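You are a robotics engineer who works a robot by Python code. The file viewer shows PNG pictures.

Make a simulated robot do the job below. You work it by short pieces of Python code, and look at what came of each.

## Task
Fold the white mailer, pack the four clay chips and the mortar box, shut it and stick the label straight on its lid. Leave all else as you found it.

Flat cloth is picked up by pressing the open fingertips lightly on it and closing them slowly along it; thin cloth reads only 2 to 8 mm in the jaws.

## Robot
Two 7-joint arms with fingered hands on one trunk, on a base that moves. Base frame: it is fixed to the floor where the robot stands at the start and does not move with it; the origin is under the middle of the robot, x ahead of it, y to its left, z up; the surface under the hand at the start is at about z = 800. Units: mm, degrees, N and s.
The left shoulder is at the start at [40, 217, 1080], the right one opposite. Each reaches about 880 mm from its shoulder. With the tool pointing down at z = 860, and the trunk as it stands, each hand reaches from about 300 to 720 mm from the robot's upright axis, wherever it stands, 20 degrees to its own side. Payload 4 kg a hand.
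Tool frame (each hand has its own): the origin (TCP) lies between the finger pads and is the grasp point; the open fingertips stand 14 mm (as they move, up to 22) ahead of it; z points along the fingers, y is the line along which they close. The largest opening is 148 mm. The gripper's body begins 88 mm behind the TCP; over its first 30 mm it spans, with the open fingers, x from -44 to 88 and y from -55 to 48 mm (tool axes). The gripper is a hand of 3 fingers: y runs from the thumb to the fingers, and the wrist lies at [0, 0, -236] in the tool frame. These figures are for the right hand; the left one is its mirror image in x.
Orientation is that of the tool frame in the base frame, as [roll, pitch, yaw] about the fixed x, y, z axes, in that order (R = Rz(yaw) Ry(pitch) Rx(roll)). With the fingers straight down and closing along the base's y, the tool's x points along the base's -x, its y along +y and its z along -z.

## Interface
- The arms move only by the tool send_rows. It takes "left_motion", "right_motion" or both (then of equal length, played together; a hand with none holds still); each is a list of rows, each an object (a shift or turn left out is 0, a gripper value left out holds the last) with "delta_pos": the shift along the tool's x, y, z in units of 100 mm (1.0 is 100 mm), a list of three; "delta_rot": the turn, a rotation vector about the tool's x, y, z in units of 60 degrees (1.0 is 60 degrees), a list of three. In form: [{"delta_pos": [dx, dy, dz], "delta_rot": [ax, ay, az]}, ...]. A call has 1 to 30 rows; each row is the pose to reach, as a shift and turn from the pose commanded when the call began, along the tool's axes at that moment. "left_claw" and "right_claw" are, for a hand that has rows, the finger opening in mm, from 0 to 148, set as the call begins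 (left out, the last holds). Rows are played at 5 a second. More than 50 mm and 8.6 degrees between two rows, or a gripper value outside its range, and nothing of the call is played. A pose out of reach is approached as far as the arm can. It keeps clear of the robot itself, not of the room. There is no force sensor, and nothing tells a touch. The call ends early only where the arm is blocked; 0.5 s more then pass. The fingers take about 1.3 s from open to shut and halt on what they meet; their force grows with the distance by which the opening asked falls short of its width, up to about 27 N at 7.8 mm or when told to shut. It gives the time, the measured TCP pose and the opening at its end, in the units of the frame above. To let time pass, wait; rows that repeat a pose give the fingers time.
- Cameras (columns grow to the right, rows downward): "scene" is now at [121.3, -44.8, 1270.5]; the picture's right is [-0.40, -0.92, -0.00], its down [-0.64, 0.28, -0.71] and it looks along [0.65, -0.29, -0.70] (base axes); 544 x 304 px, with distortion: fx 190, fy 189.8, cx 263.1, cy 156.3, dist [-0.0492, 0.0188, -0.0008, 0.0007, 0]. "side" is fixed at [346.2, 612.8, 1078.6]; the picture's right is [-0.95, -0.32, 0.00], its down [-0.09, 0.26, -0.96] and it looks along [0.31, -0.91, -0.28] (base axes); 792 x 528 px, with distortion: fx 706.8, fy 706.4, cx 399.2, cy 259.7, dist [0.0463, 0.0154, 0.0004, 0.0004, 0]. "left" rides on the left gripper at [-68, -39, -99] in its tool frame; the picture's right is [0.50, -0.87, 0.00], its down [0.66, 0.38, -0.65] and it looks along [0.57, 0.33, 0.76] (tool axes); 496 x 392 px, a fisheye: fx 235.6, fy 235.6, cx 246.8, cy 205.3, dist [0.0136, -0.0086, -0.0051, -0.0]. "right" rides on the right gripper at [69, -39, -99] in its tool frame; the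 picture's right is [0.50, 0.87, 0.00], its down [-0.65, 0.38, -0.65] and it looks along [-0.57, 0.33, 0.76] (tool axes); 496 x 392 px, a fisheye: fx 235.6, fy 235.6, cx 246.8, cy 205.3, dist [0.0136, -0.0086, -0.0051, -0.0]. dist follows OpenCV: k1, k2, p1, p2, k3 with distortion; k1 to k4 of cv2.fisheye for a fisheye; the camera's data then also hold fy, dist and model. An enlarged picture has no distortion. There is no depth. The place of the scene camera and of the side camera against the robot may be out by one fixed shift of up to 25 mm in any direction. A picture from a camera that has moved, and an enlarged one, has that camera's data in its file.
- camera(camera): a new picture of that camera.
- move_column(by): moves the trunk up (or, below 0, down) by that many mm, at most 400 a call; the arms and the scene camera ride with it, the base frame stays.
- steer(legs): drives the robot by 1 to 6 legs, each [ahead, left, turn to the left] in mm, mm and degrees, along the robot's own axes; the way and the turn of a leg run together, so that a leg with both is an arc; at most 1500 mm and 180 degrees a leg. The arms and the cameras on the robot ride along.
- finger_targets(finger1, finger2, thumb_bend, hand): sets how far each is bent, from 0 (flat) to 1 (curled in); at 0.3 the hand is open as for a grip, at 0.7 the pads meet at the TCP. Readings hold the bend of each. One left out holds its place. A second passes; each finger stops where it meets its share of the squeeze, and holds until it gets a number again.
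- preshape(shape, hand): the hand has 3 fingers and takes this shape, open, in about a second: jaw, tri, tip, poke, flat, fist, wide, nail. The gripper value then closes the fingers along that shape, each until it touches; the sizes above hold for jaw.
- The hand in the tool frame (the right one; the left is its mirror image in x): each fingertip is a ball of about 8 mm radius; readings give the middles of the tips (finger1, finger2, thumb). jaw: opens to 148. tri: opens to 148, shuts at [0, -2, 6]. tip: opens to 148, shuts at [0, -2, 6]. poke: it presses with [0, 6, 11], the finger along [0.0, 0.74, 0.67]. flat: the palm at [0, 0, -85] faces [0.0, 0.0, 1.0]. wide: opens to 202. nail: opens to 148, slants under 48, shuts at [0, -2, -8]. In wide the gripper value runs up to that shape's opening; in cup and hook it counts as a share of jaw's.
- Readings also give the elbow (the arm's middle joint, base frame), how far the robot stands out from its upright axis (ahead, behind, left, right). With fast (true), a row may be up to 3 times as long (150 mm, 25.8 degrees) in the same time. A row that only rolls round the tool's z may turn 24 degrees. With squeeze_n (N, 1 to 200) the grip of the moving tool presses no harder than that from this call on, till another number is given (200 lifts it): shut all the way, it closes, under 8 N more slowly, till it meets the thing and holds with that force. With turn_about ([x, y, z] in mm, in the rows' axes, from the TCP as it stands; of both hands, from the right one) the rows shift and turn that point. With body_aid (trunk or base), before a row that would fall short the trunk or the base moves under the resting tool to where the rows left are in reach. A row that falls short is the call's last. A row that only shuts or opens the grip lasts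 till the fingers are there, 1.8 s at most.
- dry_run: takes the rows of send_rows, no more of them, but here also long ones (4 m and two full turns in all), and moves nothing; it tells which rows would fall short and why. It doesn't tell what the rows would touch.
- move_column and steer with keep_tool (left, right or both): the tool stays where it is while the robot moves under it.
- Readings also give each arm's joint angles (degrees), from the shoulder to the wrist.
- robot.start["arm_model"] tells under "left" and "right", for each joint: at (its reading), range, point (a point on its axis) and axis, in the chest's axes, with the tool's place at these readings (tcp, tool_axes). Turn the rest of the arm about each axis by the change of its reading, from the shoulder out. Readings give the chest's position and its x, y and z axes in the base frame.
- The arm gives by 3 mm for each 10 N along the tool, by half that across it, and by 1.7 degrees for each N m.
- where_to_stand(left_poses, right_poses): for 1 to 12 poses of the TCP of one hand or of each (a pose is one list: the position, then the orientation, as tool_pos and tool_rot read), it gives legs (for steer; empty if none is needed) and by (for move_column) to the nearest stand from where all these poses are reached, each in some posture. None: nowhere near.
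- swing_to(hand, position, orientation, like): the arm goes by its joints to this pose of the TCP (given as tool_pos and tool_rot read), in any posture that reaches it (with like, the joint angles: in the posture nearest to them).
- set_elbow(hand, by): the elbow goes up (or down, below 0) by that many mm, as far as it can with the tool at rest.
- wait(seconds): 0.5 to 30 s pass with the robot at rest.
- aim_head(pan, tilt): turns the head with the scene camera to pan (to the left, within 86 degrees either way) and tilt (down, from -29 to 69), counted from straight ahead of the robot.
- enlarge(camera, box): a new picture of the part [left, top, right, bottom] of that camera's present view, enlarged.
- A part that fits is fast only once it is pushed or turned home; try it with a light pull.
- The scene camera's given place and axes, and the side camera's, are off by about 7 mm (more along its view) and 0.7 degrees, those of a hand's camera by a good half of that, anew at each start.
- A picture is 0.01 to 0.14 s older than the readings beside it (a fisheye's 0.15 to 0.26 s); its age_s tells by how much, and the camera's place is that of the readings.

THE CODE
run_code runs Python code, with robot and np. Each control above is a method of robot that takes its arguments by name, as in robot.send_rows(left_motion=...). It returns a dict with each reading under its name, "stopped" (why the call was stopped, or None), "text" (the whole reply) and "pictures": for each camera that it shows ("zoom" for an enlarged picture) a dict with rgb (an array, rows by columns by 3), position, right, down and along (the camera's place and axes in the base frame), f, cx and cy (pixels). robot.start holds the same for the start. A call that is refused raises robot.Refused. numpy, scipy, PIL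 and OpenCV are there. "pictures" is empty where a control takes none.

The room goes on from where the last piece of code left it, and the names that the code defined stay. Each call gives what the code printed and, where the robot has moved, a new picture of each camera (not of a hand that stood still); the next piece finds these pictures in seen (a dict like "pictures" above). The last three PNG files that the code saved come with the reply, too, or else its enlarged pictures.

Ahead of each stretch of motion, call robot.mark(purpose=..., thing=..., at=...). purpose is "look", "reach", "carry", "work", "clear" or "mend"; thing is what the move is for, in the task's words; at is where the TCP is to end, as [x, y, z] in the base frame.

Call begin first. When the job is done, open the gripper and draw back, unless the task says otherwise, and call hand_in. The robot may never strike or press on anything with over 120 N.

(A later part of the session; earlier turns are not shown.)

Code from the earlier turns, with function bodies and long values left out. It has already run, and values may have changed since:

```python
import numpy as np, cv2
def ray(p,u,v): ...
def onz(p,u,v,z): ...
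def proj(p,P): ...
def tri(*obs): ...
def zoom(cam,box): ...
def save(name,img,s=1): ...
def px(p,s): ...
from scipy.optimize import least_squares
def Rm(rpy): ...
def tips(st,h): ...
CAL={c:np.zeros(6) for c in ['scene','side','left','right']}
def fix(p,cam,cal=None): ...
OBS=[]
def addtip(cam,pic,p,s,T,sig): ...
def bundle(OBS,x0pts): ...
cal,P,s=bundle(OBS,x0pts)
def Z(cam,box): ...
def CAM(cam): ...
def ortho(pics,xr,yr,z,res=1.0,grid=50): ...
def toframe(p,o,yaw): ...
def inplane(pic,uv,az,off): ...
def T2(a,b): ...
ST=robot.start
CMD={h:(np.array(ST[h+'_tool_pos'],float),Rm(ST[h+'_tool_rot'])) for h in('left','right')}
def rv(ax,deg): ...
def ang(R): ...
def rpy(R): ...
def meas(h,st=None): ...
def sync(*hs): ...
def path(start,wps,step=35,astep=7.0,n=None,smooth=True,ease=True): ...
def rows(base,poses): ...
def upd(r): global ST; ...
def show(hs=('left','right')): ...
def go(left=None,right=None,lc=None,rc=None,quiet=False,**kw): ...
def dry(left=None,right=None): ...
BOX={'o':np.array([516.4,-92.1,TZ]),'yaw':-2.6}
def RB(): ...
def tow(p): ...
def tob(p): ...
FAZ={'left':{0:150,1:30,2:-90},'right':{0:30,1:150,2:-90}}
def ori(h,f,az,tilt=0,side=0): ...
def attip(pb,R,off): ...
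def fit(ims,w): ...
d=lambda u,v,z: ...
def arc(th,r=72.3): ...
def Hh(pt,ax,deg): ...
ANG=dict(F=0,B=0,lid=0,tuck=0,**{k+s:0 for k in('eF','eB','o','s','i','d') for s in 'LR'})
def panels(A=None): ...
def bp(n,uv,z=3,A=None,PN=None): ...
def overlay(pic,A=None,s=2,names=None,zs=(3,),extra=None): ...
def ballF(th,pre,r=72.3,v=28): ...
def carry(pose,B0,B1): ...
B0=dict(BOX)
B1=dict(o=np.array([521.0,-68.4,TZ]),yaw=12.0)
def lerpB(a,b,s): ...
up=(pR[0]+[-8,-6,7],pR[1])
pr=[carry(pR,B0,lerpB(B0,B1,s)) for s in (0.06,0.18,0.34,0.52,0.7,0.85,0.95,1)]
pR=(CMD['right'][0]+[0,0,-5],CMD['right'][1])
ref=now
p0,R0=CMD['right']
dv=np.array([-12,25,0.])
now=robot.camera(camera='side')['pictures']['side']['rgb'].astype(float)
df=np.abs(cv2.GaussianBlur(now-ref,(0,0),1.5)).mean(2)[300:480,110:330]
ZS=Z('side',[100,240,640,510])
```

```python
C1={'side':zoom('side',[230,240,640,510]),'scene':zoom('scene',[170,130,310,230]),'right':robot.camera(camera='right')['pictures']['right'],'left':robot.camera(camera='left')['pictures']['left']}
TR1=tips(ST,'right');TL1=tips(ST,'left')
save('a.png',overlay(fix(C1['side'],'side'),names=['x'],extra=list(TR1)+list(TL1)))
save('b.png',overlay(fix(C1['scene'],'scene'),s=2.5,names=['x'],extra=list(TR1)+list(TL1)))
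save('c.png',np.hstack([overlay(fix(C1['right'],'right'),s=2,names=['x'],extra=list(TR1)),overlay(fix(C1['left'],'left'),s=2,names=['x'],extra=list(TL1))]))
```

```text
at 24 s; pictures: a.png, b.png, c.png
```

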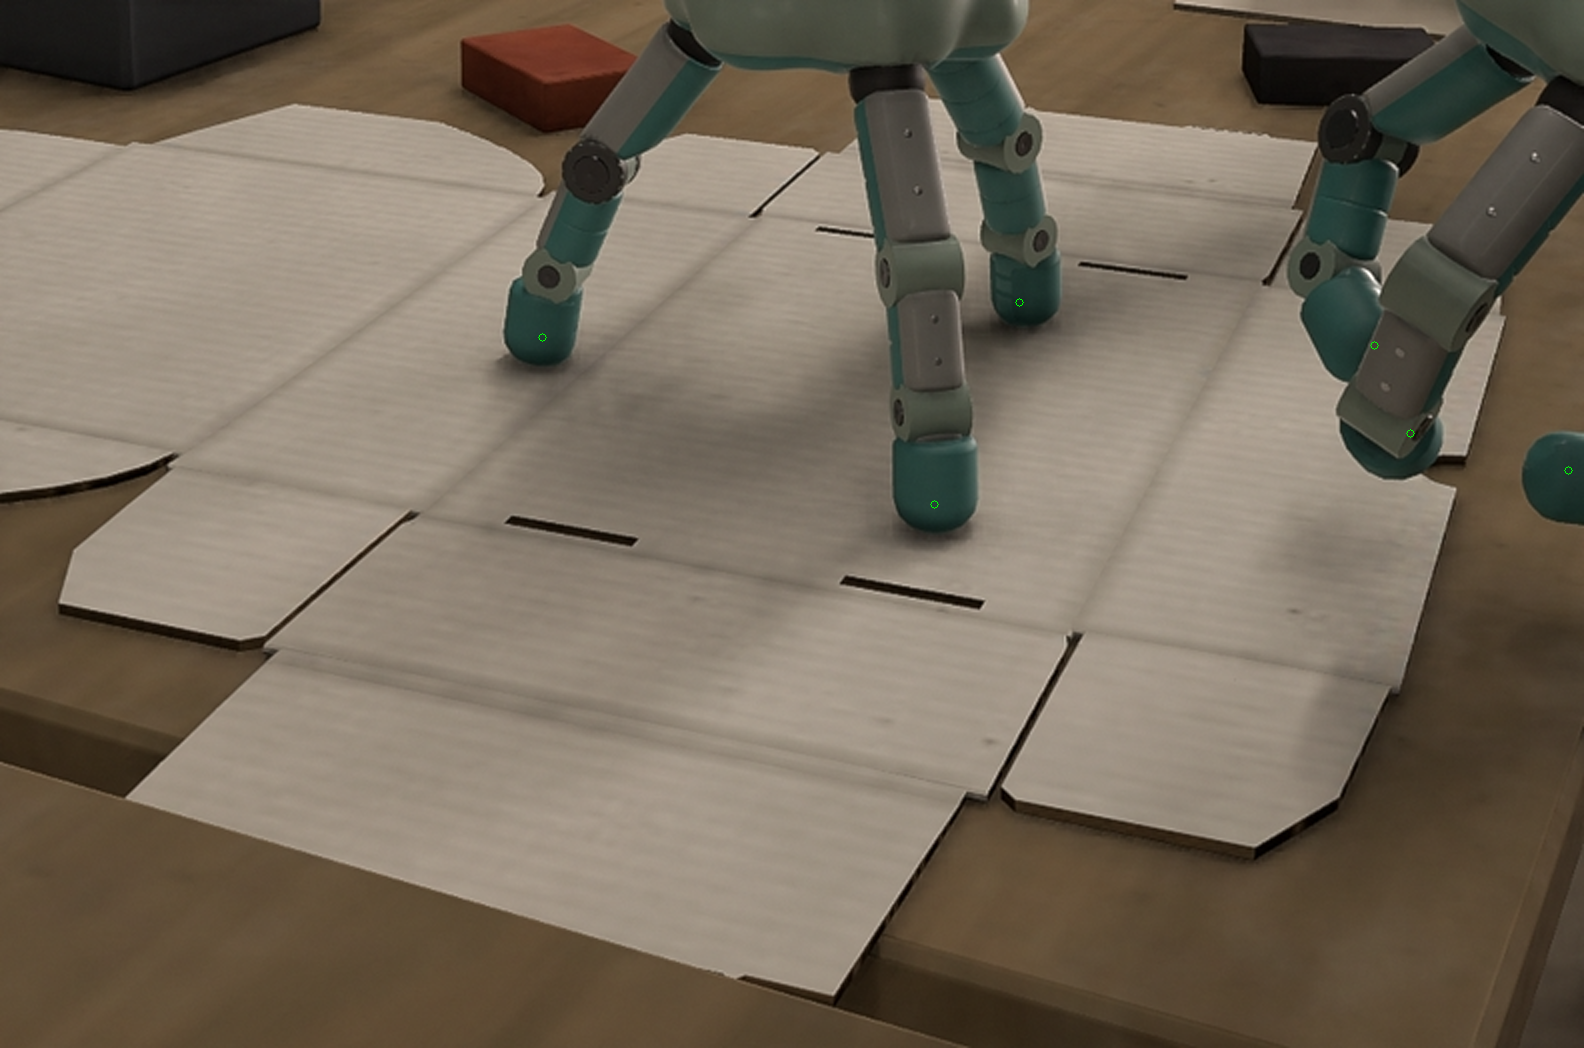

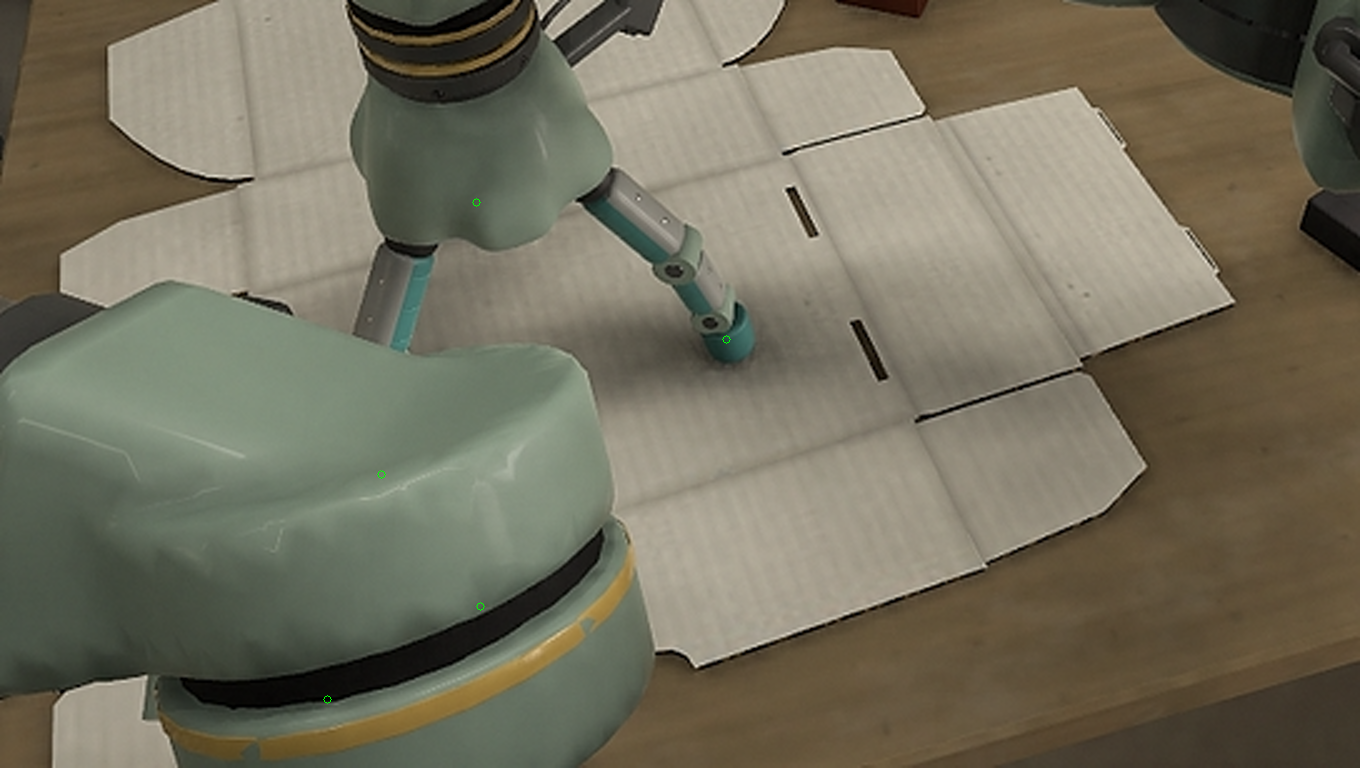

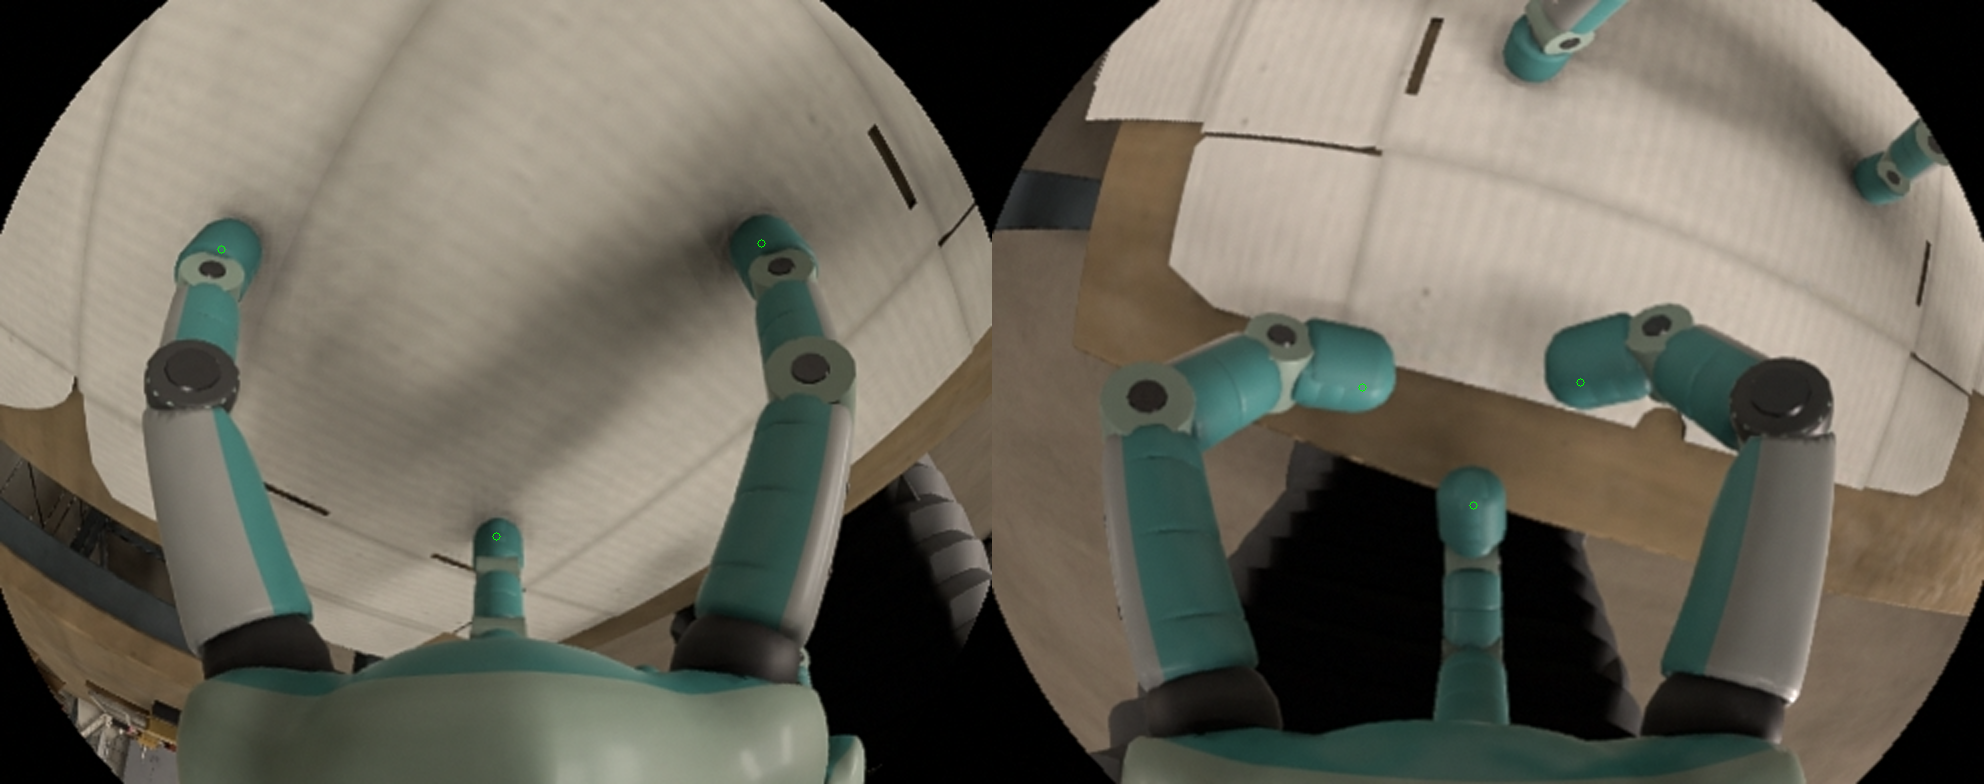

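```python
O1=[]
for c,s,sg,D in [('side',2,0.05,{'sLF':(912,592),'sLB':(571,531),'sRF':(1133,270),'FL':(1078,633),'BL':(415,515),'BR':(753,214),'FR':(1267,282),'iLF':(833,995),'wL':(1398,690),'wR':(1505,317)}),
 ('scene',2.5,0.06,{'sRF':(869,350),'sRB':(801,211),'FR':(918,419),'BR':(785,153),'iRF':(1234,301),'iRB':(1076,88),'wR':(986,567)}),
 ('right',2,0.3,{'sRF':(891,167),'FR':(942,243)}),
 ('left',2,0.3,{'sLF':(433,56),'FL':(388,152),'iLF':(95,119),'sRF':(932,273),'FR':(921,355),'wR':(872,488)})]:
    for n,p in D.items(): O1.append((c,C1[c],n+'@1',*px(p,s),sg))
for X,p in zip(TR1,[(1025,300),(935,499),(541,339)]): O1.append(('side',C1['side'],X,*px(p,2),0.08))
O1.append(('scene',C1['scene'],TR1[0],*px((730,343),2.5),0.2))
O1.append(('left',C1['left'],TR1[1],*px((545,52),2),0.8));O1.append(('left',C1['left'],TR1[0],*px((884,178),2),0.6))
O1.append(('right',C1['right'],TR1[1],*px((498,540),2),0.4))
names=list(P);cs=['scene','side','left','right']
def unp(x):
    cal={c:x[6*i:6*i+6] for i,c in enumerate(cs)};z=x[24]
    Pp={n:np.array([x[28+2*i],x[29+2*i],z]) for i,n in enumerate(names)}
    c0=np.array([516.4,-92.1,0])
    for n in names: Pp[n+'@1']=Rm([0,0,x[27]])@(Pp[n]-c0)+c0+[x[25],x[26],0]
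    return cal,Pp
def res(x):
    cal,Pp=unp(x);r=[]
    for c,pic,n,u,v,s in OBS+O1:
        q=fix(pic,c,cal);X=Pp[n] if isinstance(n,str) else n
        r+=list((proj(q,X)[0]-[u,v])/pic['f']*57.3/s)
    for c in cs:
        sp,sr=((14,0.5) if c in('scene','side') else (2.5,0.3));r+=list(cal[c][:3]/sp)+list(cal[c][3:]/sr)
    r.append((x[24]-801.3)/0.4)
    return np.array(r)
x0=np.concatenate([np.concatenate([CAL[c] for c in cs]),[802,0,4,-0.7],np.concatenate([P[n][:2] for n in names])])
s=least_squares(res,x0,loss='soft_l1');cal,Pp=unp(s.x)
print('rms',np.sqrt(np.mean(s.fun**2)),'z',s.x[24],s.x[25:28])
for c in cal: print(c,np.round(cal[c],2).tolist())
for k in('','@1'):
    Q=np.array([Pp[n+k] for n in('sLF','sLB','sRB','sRF')]);c=Q.mean(0);e=(Q[0]+Q[1]-Q[2]-Q[3])/2
    print(c,np.degrees(np.arctan2(-e[0],e[1])),np.linalg.norm(e),np.linalg.norm(Q[0]-Q[1]),np.linalg.norm(Pp['iLF']-Pp['iRF']))
print(s.fun[-100:])
```

```text
rms 0.6363882138292442 z 802.2842537161347 [ 0.   6.  -0.6]
scene [2.28, -7.93, -2.83, -0.99, -0.01, 0.25]
side [-5.0, -15.29, 5.4, 0.03, 0.04, -0.49]
left [4.3, -2.14, 1.08, 0.17, -0.05, 0.07]
right [-0.43, 3.52, -4.94, -0.07, -0.12, 0.05]
[517.2 -91.2 802.3] -2.553169062030353 237.79921763394105 86.36957378747798 550.9095074409349
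[517.3 -85.2 802.3] -3.1518288783633817 237.7992176339411 86.36957378747805 550.9095074409349
[-0.5 -0.9 -0.8  0.2 -0.6  1.6 -1.2 -1.  -0.1  1.2  0.4 -0.2  0.5 -0.2 -0.1 -0.1  0.5 -0.3  0.4  0.1 -1.   0.7  0.4 -0.1  0.5 -0.1  0.5  0.7 -0.  -0.3 -0.1
  0.1 -0.4  0.2 -0.2 -0.2  0.1 -0.5 -0.4 -0.4  0.9 -0.7 -0.1  0.3 -0.7  1.2  0.5 -0.2 -0.1  0.6 -0.5  0.2  0.3  0.8 -0.   0.7  0.5  0.4  0.4  0.2  1.  -0.9
 -0.6  0.3 -0.3  1.6 -1.5 -0.4 -1.1  1.   0.9 -0.2  0.1 -0.1 -1.   0.2 -0.6 -0.2 -2.  -0.   0.5 -0.4 -1.1  0.4  0.1  0.1 -1.   1.7 -0.9  0.4  0.6 -0.2  0.2
 -0.2  1.4 -2.  -0.2 -0.4  0.2  2.5]
at 24 s; pictures: none, as the robot has not moved
```

```python
CAL.update(cal);TZ=799.2;SC=1.004
def bp(n,uv,z=3,A=None,PN=None):
    T=(PN or panels(A))[n][0];uv=np.atleast_2d(np.array(uv,float))
    X=np.c_[uv,np.full(len(uv),z),np.ones(len(uv))]@T.T;return (X[:,:3]*SC).squeeze()
B0=dict(o=np.array([517.3,-85.2,TZ]),yaw=-3.15);BOX.update(B0)
B1=dict(o=np.array([476.2,-68.4,TZ]),yaw=12.0)
def foff(h,f,r=82,z=6):
    a=np.radians(FAZ[h][f]);return np.array([r*np.cos(a),r*np.sin(a),z])
RpR=ori('right',0,262,8);RpL=ori('left',0,72,8)
oR=foff('right',0);oL=foff('left',0)
pr=path(CMD['right'],[(CMD['right'][0]+[5,-8,22],CMD['right'][1]),attip([93,-213,35],RpR,oR),attip([95,-215,9],RpR,oR)],step=28)
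pl=path(CMD['left'],[(CMD['left'][0]+[25,60,35],ori('left',0,74,2,12)),attip([92,256,35],RpL,oL),attip([96,256,2],RpL,oL)],step=32)
n=max(len(pl),len(pr));print(len(pl),len(pr))
pr=path(CMD['right'],[(CMD['right'][0]+[5,-8,22],CMD['right'][1]),attip([93,-213,35],RpR,oR),attip([95,-215,9],RpR,oR)],step=28,n=n)
dry(pl,pr)
robot.mark(purpose='reach',thing='white mailer (back edges of the side flaps)',at=pl[-1][0].tolist())
go(pl,pr,lc=148);print(ST['left_fingertips'])
ZS=Z('side',[100,240,640,510]);save('a.png',overlay(ZS))
```

```text
12 9
every row is in reach
left fingertips at the last pose, as now bent (base frame): [[609.0, 118.0, 823.0], [569.0, 86.0, 830.0], [618.0, 67.0, 829.0]]
right fingertips at the last pose, as now bent (base frame): [[601.0, -305.0, 809.0], [552.0, -171.0, 827.0], [693.0, -198.0, 828.0]]
t 27.3
left pos [598.9  90.  818. ] err [ 0.7 -0.2 -0.6] aerr 0.3 open 146.1 q [90.2, 18.8, -96.1, 66.4, -109.5, 96.7, -34.1] 
   tips(box) [[97.4, 255.8, 2.2], [-8.5, 162.3, 19.3], [126.1, 117.4, 18.7]]
right pos [ 614.4 -225.1  825.4] err [-1.5  1.1 -0.2] aerr 0.3 open 148.0 q [83.6, 33.4, -80.8, 69.6, -125.5, 105.9, -16.8] 
   tips(box) [[93.5, -213.7, 9.2], [39.7, -83.6, 25.4], [180.9, -102.5, 25.8]]
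[[-71.3, 40.7, 4.9], [71.0, 41.0, 5.2], [0.5, -82.2, 6.3]]
at 27 s; pictures: scene, right, left, side, a.png
```

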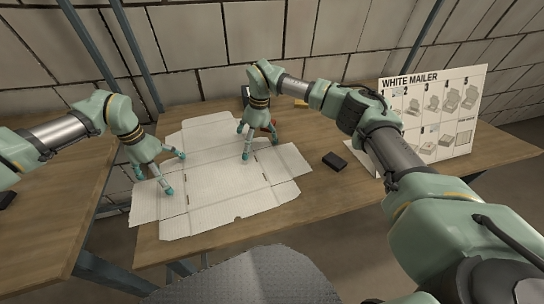

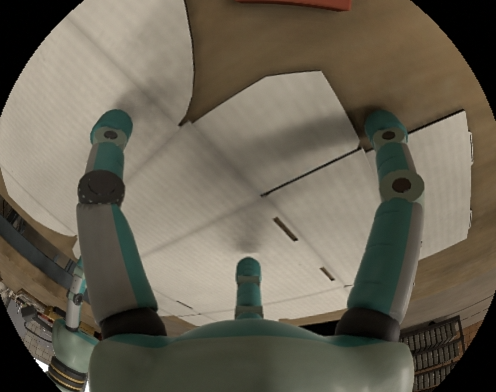

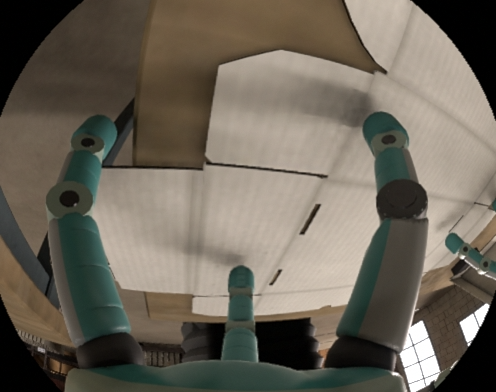

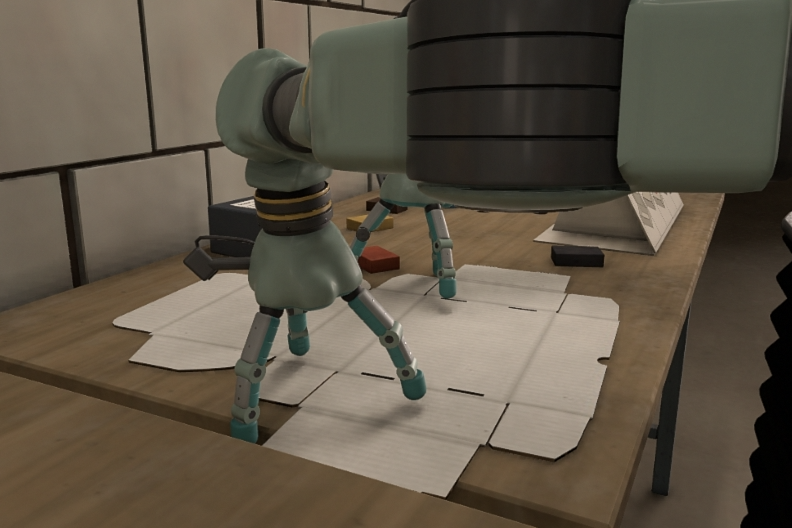

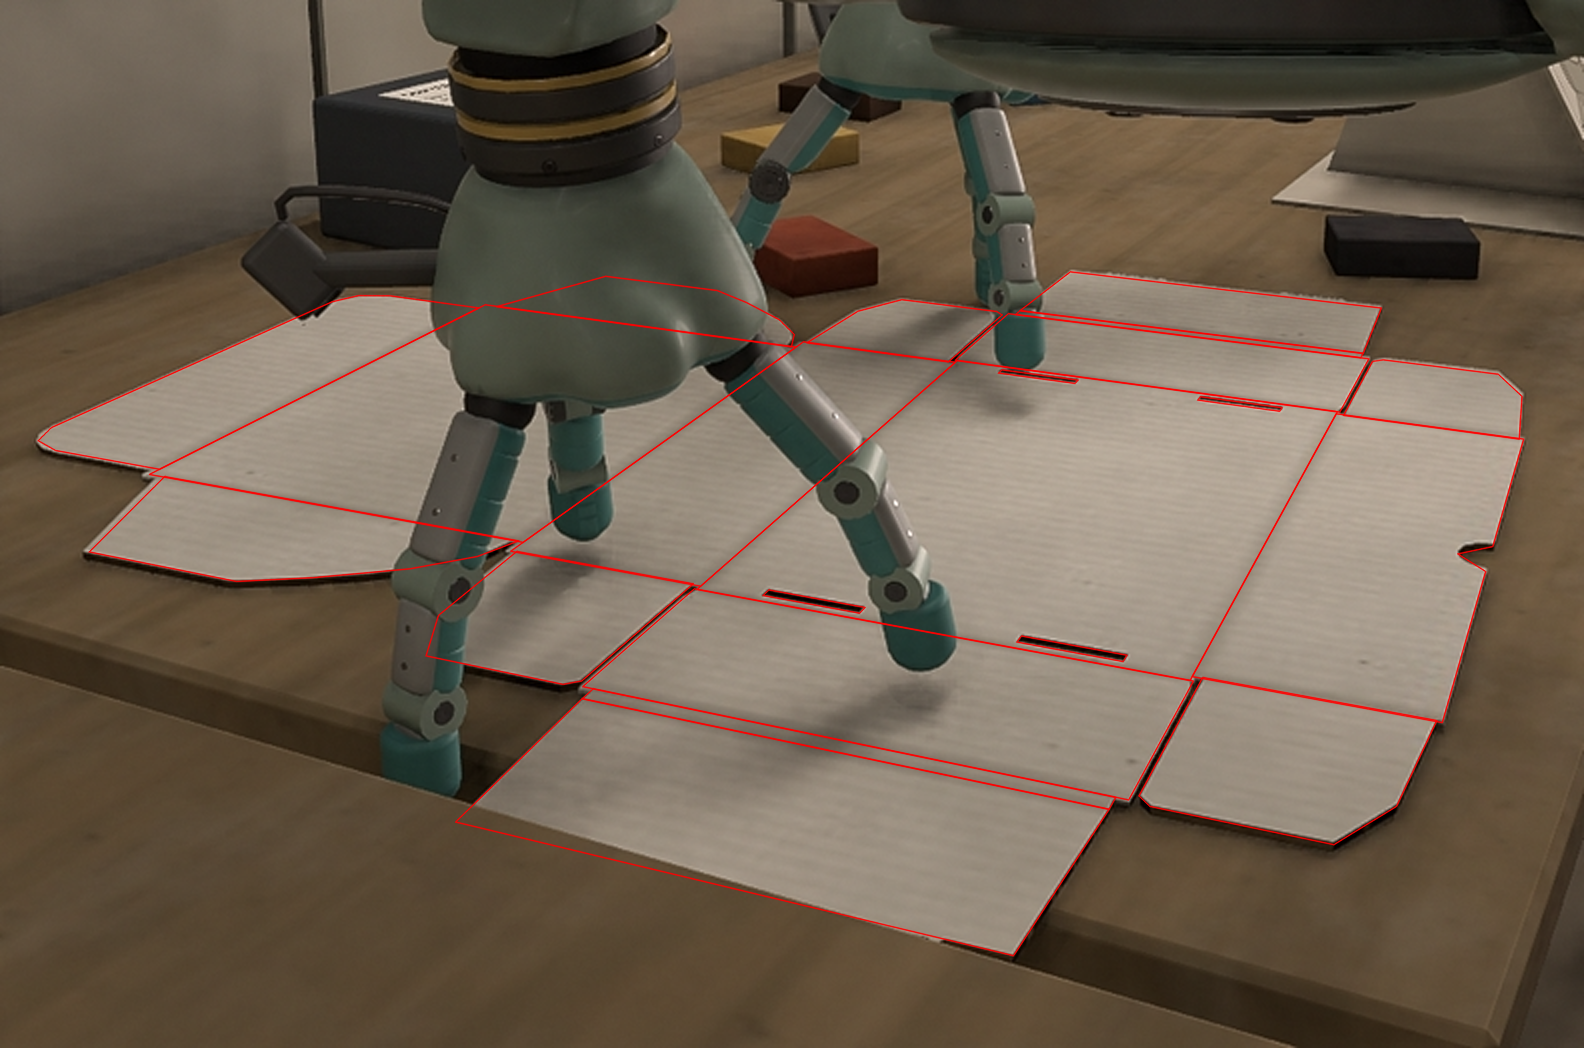

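```python
tiles=[Z('scene',[l,t,l+110,t+62]) for l in (100,190,280) for t in (95,140,190,230)]
im=ortho(tiles,(250,850),(-400,300),TZ,0.6)
def drawbox(im,B,xr1,yr1,res,col=(255,0,0),A=None):
    old=dict(BOX);BOX.update(B);PN=panels(A)
    for n,(T,pts) in PN.items():
        Q=tow(bp(n,pts,3,PN=PN));uv=np.c_[(yr1-Q[:,1])/res,(xr1-Q[:,0])/res]
        cv2.polylines(im,[np.round(uv*16).astype(np.int32)],True,col,1,cv2.LINE_AA,4)
    BOX.update(old)
drawbox(im,B1,850,300,0.6);save('a.png',im)
im=ortho([CAM('left')],(250,850),(-400,300),TZ,0.6);drawbox(im,B1,850,300,0.6);save('b.png',im)
```

```text
at 27 s; pictures: a.png, b.png
```

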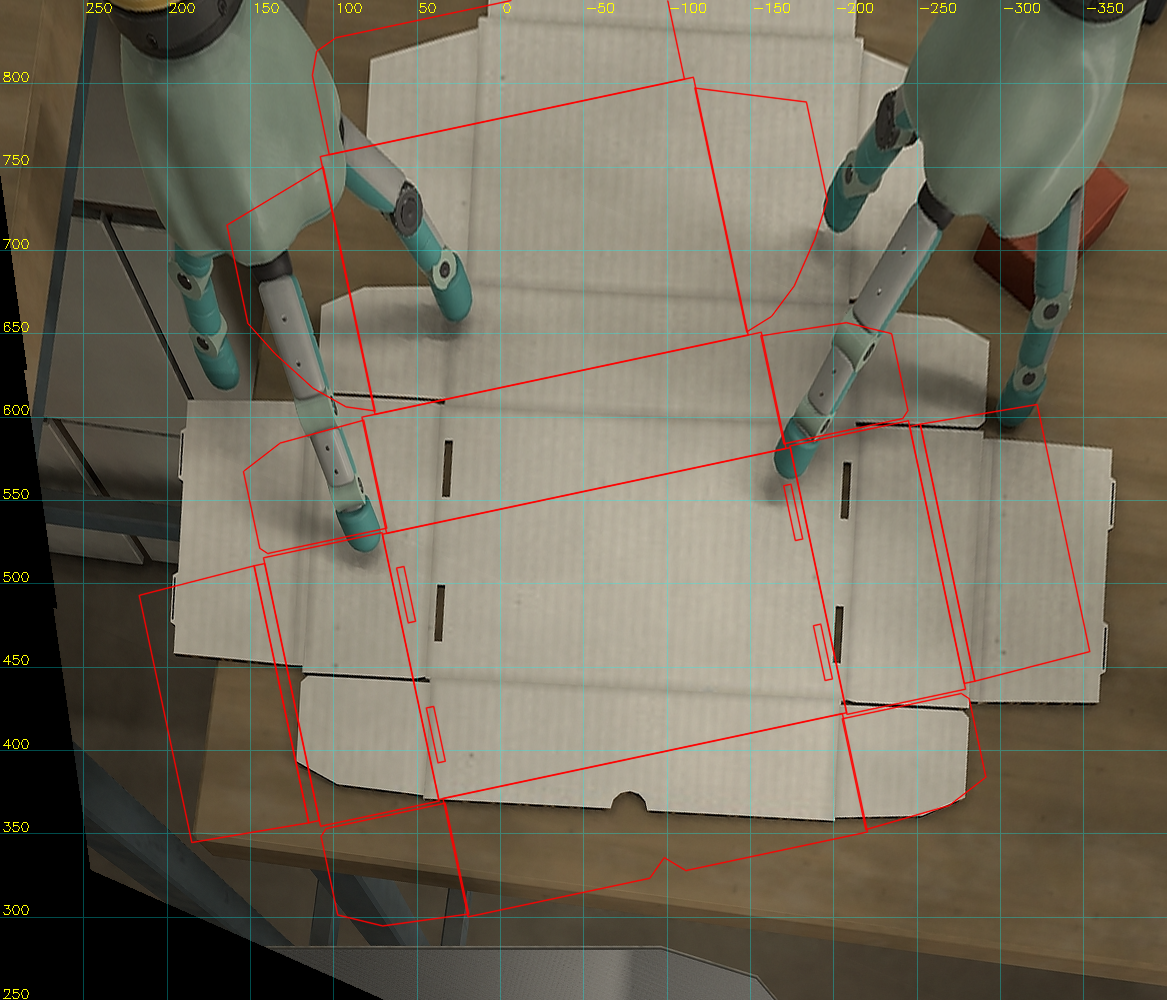

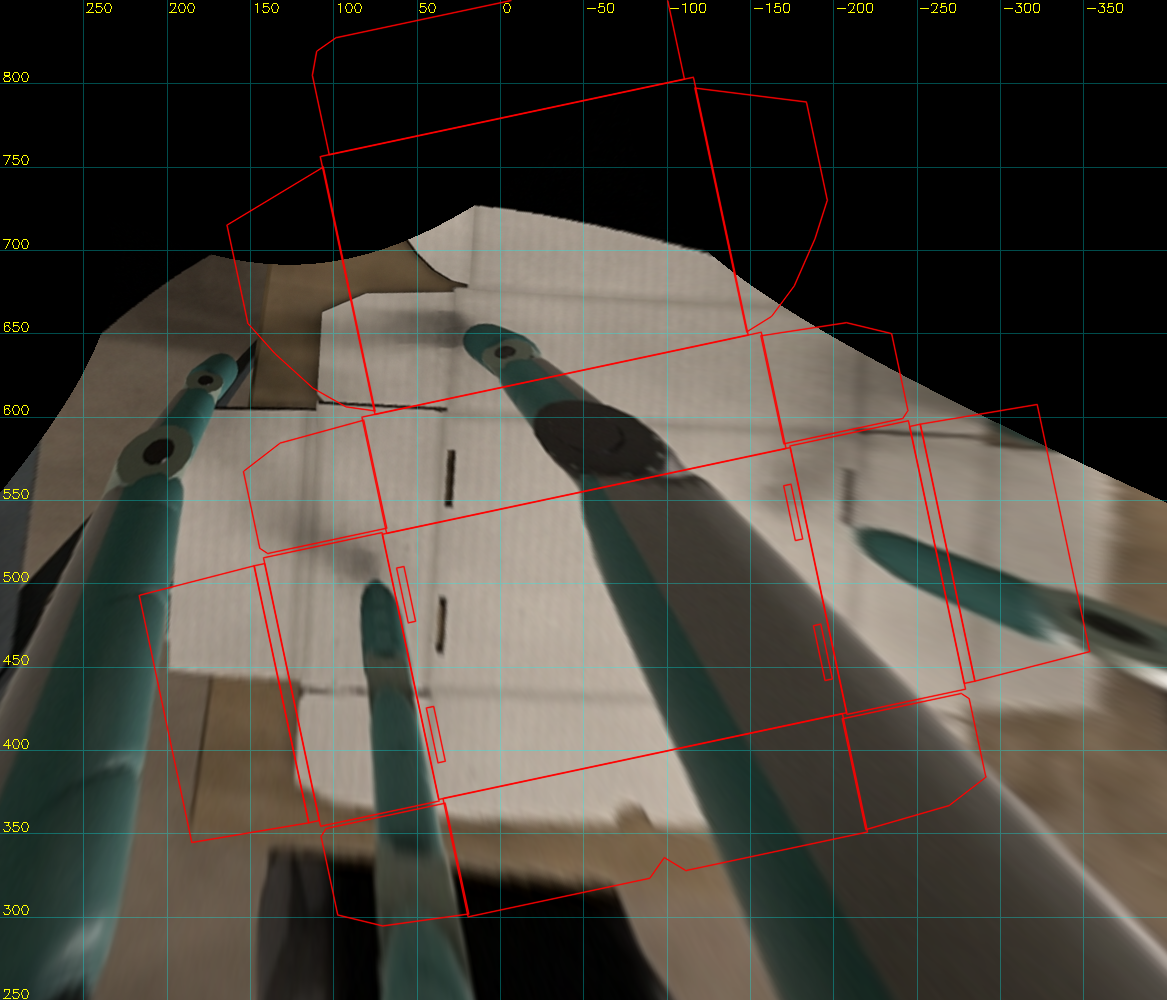

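```python
pl=[];pr=[]
for (ul,ur,vr,zr) in [(91,90,-210,7.3),(86,85.8,-206,7.0)]:
    pl.append(attip([ul,256,1.8],RpL,oL));pr.append(attip([ur,vr,zr],RpR,oR))
for s in (0.04,0.11,0.2,0.31,0.43,0.55,0.67,0.79,0.89,0.96,1):
    BOX.update(lerpB(B0,B1,s))
    pl.append(attip([86,256,1.8],RpL,oL));pr.append(attip([85.8,-206,7.0],RpR,oR))
robot.mark(purpose='work',thing='white mailer (slide it to the table corner)',at=pl[-1][0].tolist())
go(pl,pr)
ZT=Z('scene',[125,100,325,265]);save('a.png',overlay(ZT,s=2.5))
ZS=Z('side',[100,240,700,528]);save('b.png',overlay(ZS))
```

```text
t 31.1
left pos [479.9 124.2 819.6] err [ 1.8 -0.7  1.2] aerr 0.4 open 146.1 q [88.3, 35.3, -92.9, 103.6, -116.2, 96.3, -12.7] 
   tips(box) [[88.3, 254.7, 3.7], [-38.4, 192.1, 21.0], [79.9, 113.6, 20.3]]
right pos [ 618.8 -171.3  824.4] err [0.3 1.9 0.8] aerr 0.3 open 148.0 q [83.4, 27.6, -81.0, 68.7, -126.4, 105.4, -11.8] 
   tips(box) [[86.5, -204.0, 8.4], [68.8, -64.2, 24.4], [200.0, -119.6, 24.6]]
at 31 s; pictures: scene, right, left, side, a.png, b.png
```

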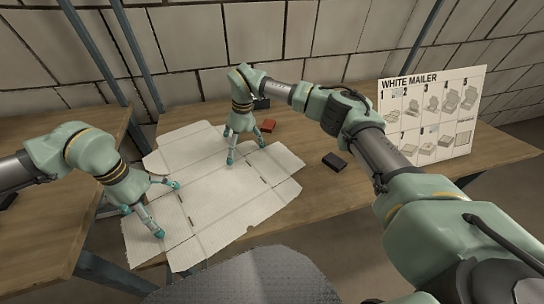

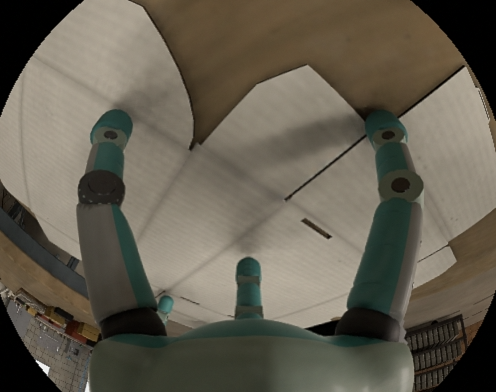

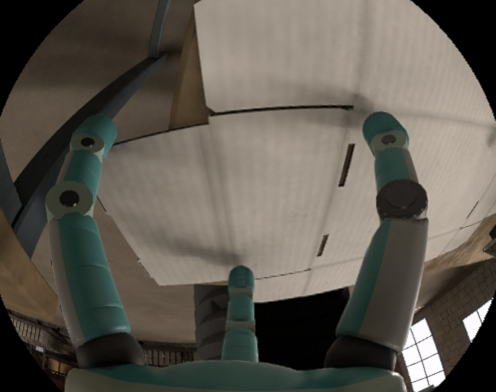

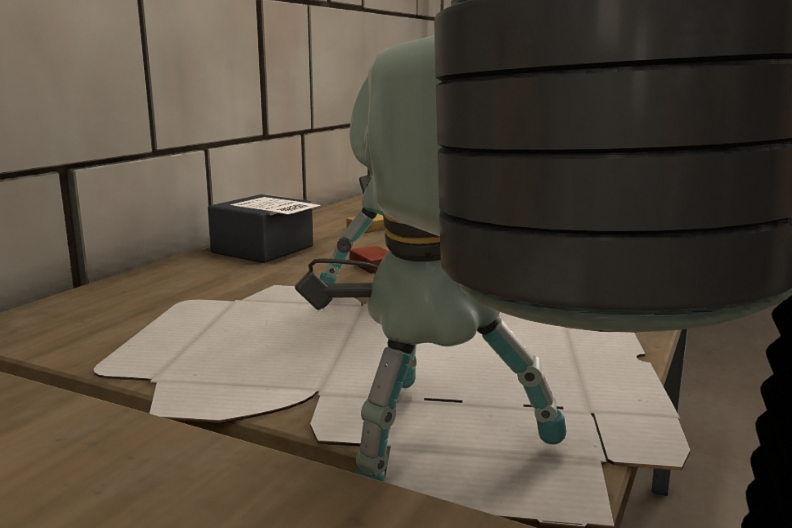

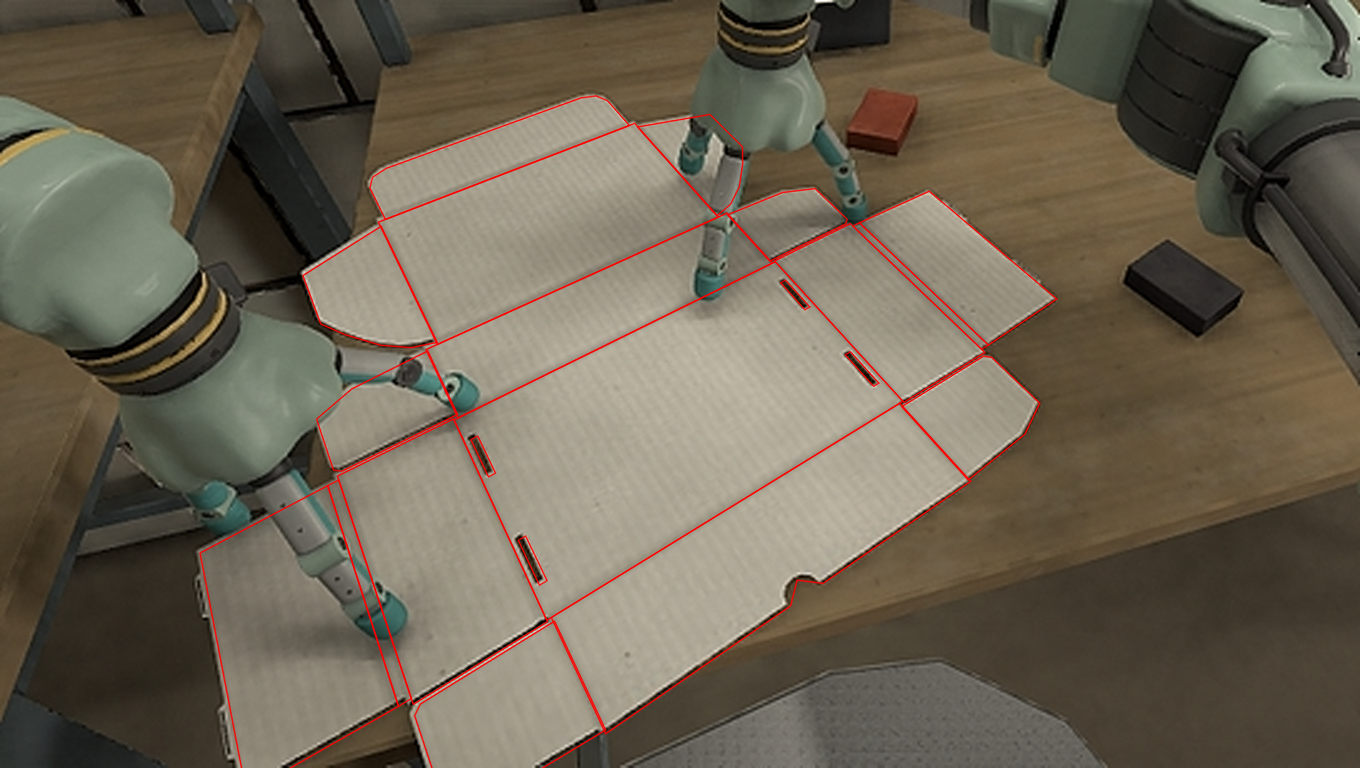

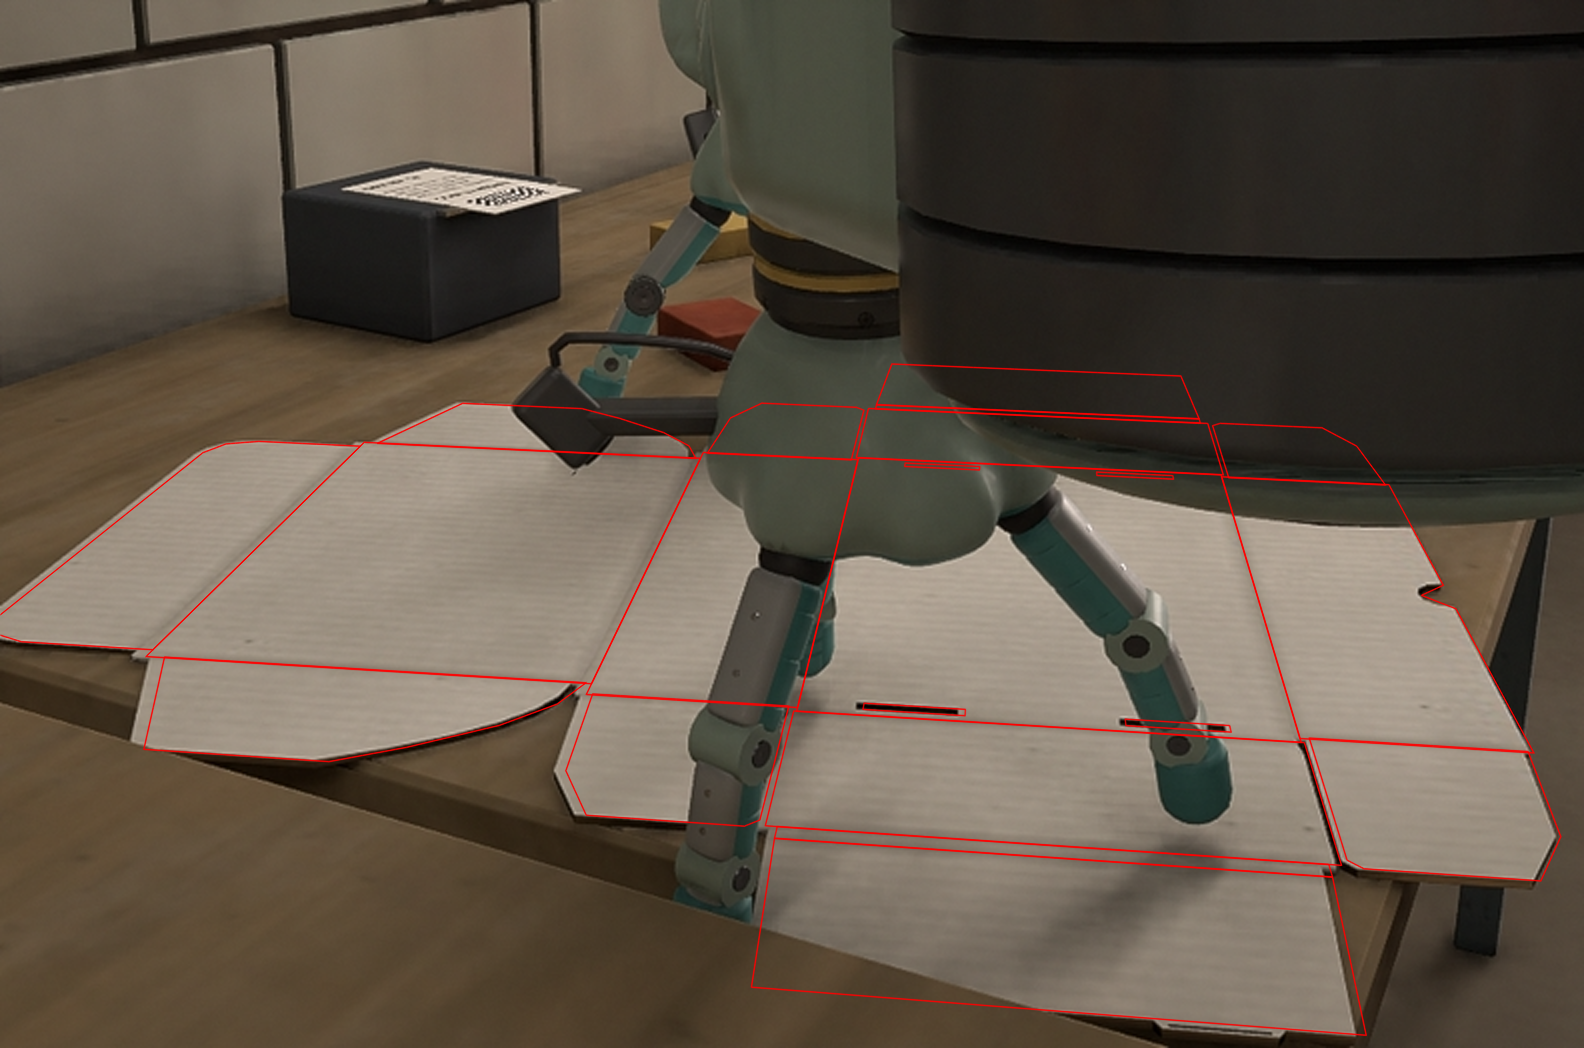

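```python
def fitbox(obs,free=(),pose=True,apply=True,A0=None):
    A0={**ANG,**(A0 or {})};old=dict(BOX)
    def setx(x):
        k=0
        if pose: BOX.update(o=np.array([x[0],x[1],TZ]),yaw=x[2]);k=3
        return {**A0,**dict(zip(free,x[k:]))}
    def res(x):
        A=setx(x);PN=panels(A);r=[]
        for pic,s,p,n,uv,z in obs:
            X=tow(bp(n,uv,z,PN=PN));dist=np.linalg.norm(X-pic['position'])
            r+=list((proj(pic,X)[0]-px(p,s))/pic['f']*dist)
        return np.array(r)
    x0=([*BOX['o'][:2],BOX['yaw']] if pose else [])+[A0[f] for f in free]
    so=least_squares(res,np.array(x0,float),loss='soft_l1');A=setx(so.x)
    print('fit',BOX['o'][:2],'yaw %.2f'%BOX['yaw'],{f:round(A[f],1) for f in free},'res mm',np.round(np.linalg.norm(so.fun.reshape(-1,2),axis=1),1))
    if apply: ANG.update(A)
    else: BOX.update(old)
    return A
SL={'LF':(-42.75,118.25),'LB':(42.75,118.25),'RF':(-42.75,-118.25),'RB':(42.75,-118.25)}
fitbox([(ZT,2.5,(529,558),'base',SL['LF'],3),(ZT,2.5,(480,454),'base',SL['LB'],3),(ZT,2.5,(860,367),'base',SL['RF'],3),(ZT,2.5,(793,293),'base',SL['RB'],3),(ZS,2,(908,709),'base',SL['LB'],3),(ZS,2,(1529,751),'F',(-153.3,122),3)])
def finger2d(r,shape='jaw'):
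    if shape=='nail' and r<33: tip=np.array([r,-8.]);sl=75
    else: tip=np.array([r,6.]);sl=np.interp(r,[8,35,60,82,110],[48,35,13,-10,-30])
    s=np.radians(sl);j3=tip+22.4*np.array([np.sin(s),-np.cos(s)]);j1=np.array([36.5,-89]);D=j3-j1;L=min(np.linalg.norm(D),84.4);e=D/np.linalg.norm(D)
    a=(51**2-33.5**2+L*L)/(2*L);j2=j1+a*e+np.sqrt(max(51**2-a*a,0))*np.array([e[1],-e[0]])
    return j1,j2,j3,tip
def handsph(h,opening,shape='jaw',rs=None):
    S=[]
    for f in range(3):
        a=np.radians(FAZ[h][f]);e=np.array([np.cos(a),np.sin(a),0])
        j=finger2d((rs[f] if rs else opening/2+8),shape)
        for k,(n,rad) in enumerate(((5,10),(4,9),(3,9))):
            for t in np.arange(n)/n: q=j[k]*(1-t)+j[k+1]*t;S.append((*(e*q[0]+[0,0,q[1]]),rad,'f%d_%d'%(f,k)))
        S.append((*(e*j[3][0]+[0,0,j[3][1]]),8,'tip%d'%f))
    for a in np.radians(np.arange(0,360,30)):
        S.append((36*np.cos(a),36*np.sin(a),-99,13,'palm'));S.append((22*np.cos(a),22*np.sin(a),-120,18,'palm'))
    S.append((0,0,-100,15,'palm'))
    for z in(-140,-160,-180): S.append((0,0,z,33,'neck'))
    S.append((0,0,-232,55,'wrist'))
    g=1 if h=='right' else -1
    S+=[(72*g,-41,-104,14,'cam'),(80*g,-45,-117,15,'cam'),(55*g,-31,-110,7,'cam'),(62*g,-35,-137,5,'cam')]
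    return np.array([s[:3] for s in S]),np.array([s[3] for s in S]),[s[4] for s in S]
def polydist(Q,pts):
    a=pts;b=np.roll(pts,-1,0);ab=b-a;t=np.clip(((Q[:,None,:2]-a)*ab).sum(2)/(ab*ab).sum(1),0,1)
    d=np.linalg.norm(Q[:,None,:2]-(a+t[...,None]*ab),axis=2).min(1)
    y=Q[:,1:2];cr=((a[:,1]>y)!=(b[:,1]>y))&(Q[:,0:1]<a[:,0]+(y-a[:,1])*ab[:,0]/np.where(ab[:,1]==0,1e-9,ab[:,1]))
    d=np.where(cr.sum(1)%2==1,0,d);return np.hypot(d,Q[:,2]-1.5)-1.5
RT=Rm([0,0,-8.0])
def boxd(Q,lo,hi):
    q=np.maximum(np.array(lo)-Q,Q-np.array(hi));return np.linalg.norm(np.maximum(q,0),axis=1)+np.minimum(q.max(1),0)
def envd(W,robx=None):
    Q=(W-[351.6,181.5,0])@RT;robx=ST['robot x, y, heading'][0] if robx is None else robx;roby=ST['robot x, y, heading'][1]
    Qb=W-[robx+5.5,roby+2.6,0]
    return {'table':boxd(Q,[0,-1500,TZ-30],[690,0,TZ]),'other':boxd(Q,[-8,84,700],[700,900,882]),'belly':boxd(Qb,[-100,-85,0],[165,85,890])-70,'wall':700-Q[:,0]}
def world(h,pose,opening,shape='jaw',rs=None):
    C,r,n=handsph(h,opening,shape,rs);return pose[0]+C@pose[1].T,r,n
def clear(h,pose,opening,shape='jaw',A=None,lim=8,other=None,robx=None,rs=None,ret=False):
    W,r,nm=world(h,pose,opening,shape,rs);B=tob(W)/SC;out=[]
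    D=envd(W,robx)
    for n,(T,pts) in panels(A).items():
        if n.startswith('slot'): continue
        D[n]=polydist((B-T[:3,3])@T[:3,:3],pts)
    if other is not None: D['hand']=(np.linalg.norm(W[:,None]-other[0],axis=2)-other[1]).min(1)
    for n,d in D.items():
        d=d-r;seen_=set()
        for i in np.argsort(d):
            if d[i]>lim or len(seen_)>=2: break
            k=nm[i] if nm[i][0]!='f' else nm[i]
            if k in seen_: continue
            seen_.add(k);out.append((n,nm[i],round(float(d[i]),1)))
    return out if ret else ' '.join('%s:%s=%g'%o for o in out)
def hookF(th,rho=64,v=100,gap=9.5):
    t=np.radians(th);return np.array([-81.3,v,1.5])+rho*np.array([-np.cos(t),0,np.sin(t)])-gap*np.array([np.sin(t),0,np.cos(t)])
offN=np.array([27.3,15.7,-8.1])
RhR=ori('right',1,90,-22);HR=(tow([8,-25,16.5])-RhR@np.array([0,0,6.]),RhR)
print(clear('right',HR,20));OR=world('right',HR,20)
Rh=ori('left',1,180,25)
for p in([-165,100,20],[-165,100,-8],[-148,100,-8]): print(p,clear('left',attip(p,Rh,offN),46,'nail',other=OR,robx=-50,lim=15))
for th in(10,30,60,90,105,118):
    R=ori('left',1,180,np.interp(th,[0,60,118],[25,25,12]));print(th,clear('left',attip(hookF(th),R,offN),46,'nail',{'F':th},other=OR,robx=-50,lim=15),'|',clear('right',HR,20,A={'F':th}))
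```

```text
fit [477.7 -67.5] yaw 11.97 {} res mm [0.5 0.5 0.5 0.3 0.2 0.8]
table:tip0=5.1 table:tip2=5.1 base:tip0=2.1 base:tip2=2.1
[-165, 100, 20] F:tip1=11.8 F:f1_2=14.3
[-165, 100, -8] table:tip0=3.8 table:tip2=3.8 F:tip2=0.7 F:tip0=1.6 eFL:tip0=0.7 eFL:f0_2=3
[-148, 100, -8] table:tip0=3.8 table:tip2=3.8 base:f2_2=14.9 F:tip1=-0.1 F:f1_2=0.2 eFL:tip0=0.7 eFL:f0_2=3 oL:f0_2=14
10 table:tip1=3.9 table:f1_2=9.4 F:tip1=-0.2 F:f1_2=1.3 eFL:tip0=7.8 eFL:f0_2=10.4 | table:tip0=5.1 table:tip2=5.1 base:tip0=2.1 base:tip2=2.1
30 F:tip1=-0.4 F:f1_2=3.4 eFL:tip1=14 | table:tip0=5.1 table:tip2=5.1 base:tip0=2.1 base:tip2=2.1
60 F:tip1=-0.5 F:f1_2=5.5 eFL:tip1=13.9 | table:tip0=5.1 table:tip2=5.1 base:tip0=2.1 base:tip2=2.1
90 F:tip1=-0.6 F:f1_2=5.9 eFL:tip1=13.9 | table:tip0=5.1 table:tip2=5.1 base:tip0=2.1 base:tip2=2.1
105 F:tip1=-0.5 F:f1_2=5.6 eFL:tip1=13.9 | table:tip0=5.1 table:tip2=5.1 base:tip0=2.1 base:tip2=2.1
118 F:tip1=-0.5 F:f1_2=5.2 eFL:tip1=13.9 | table:tip0=5.1 table:tip2=5.1 base:tip0=2.1 base:tip2=2.1 F:f0_0=4.4 F:f0_1=7.9
at 31 s; pictures: none, as the robot has not moved
```

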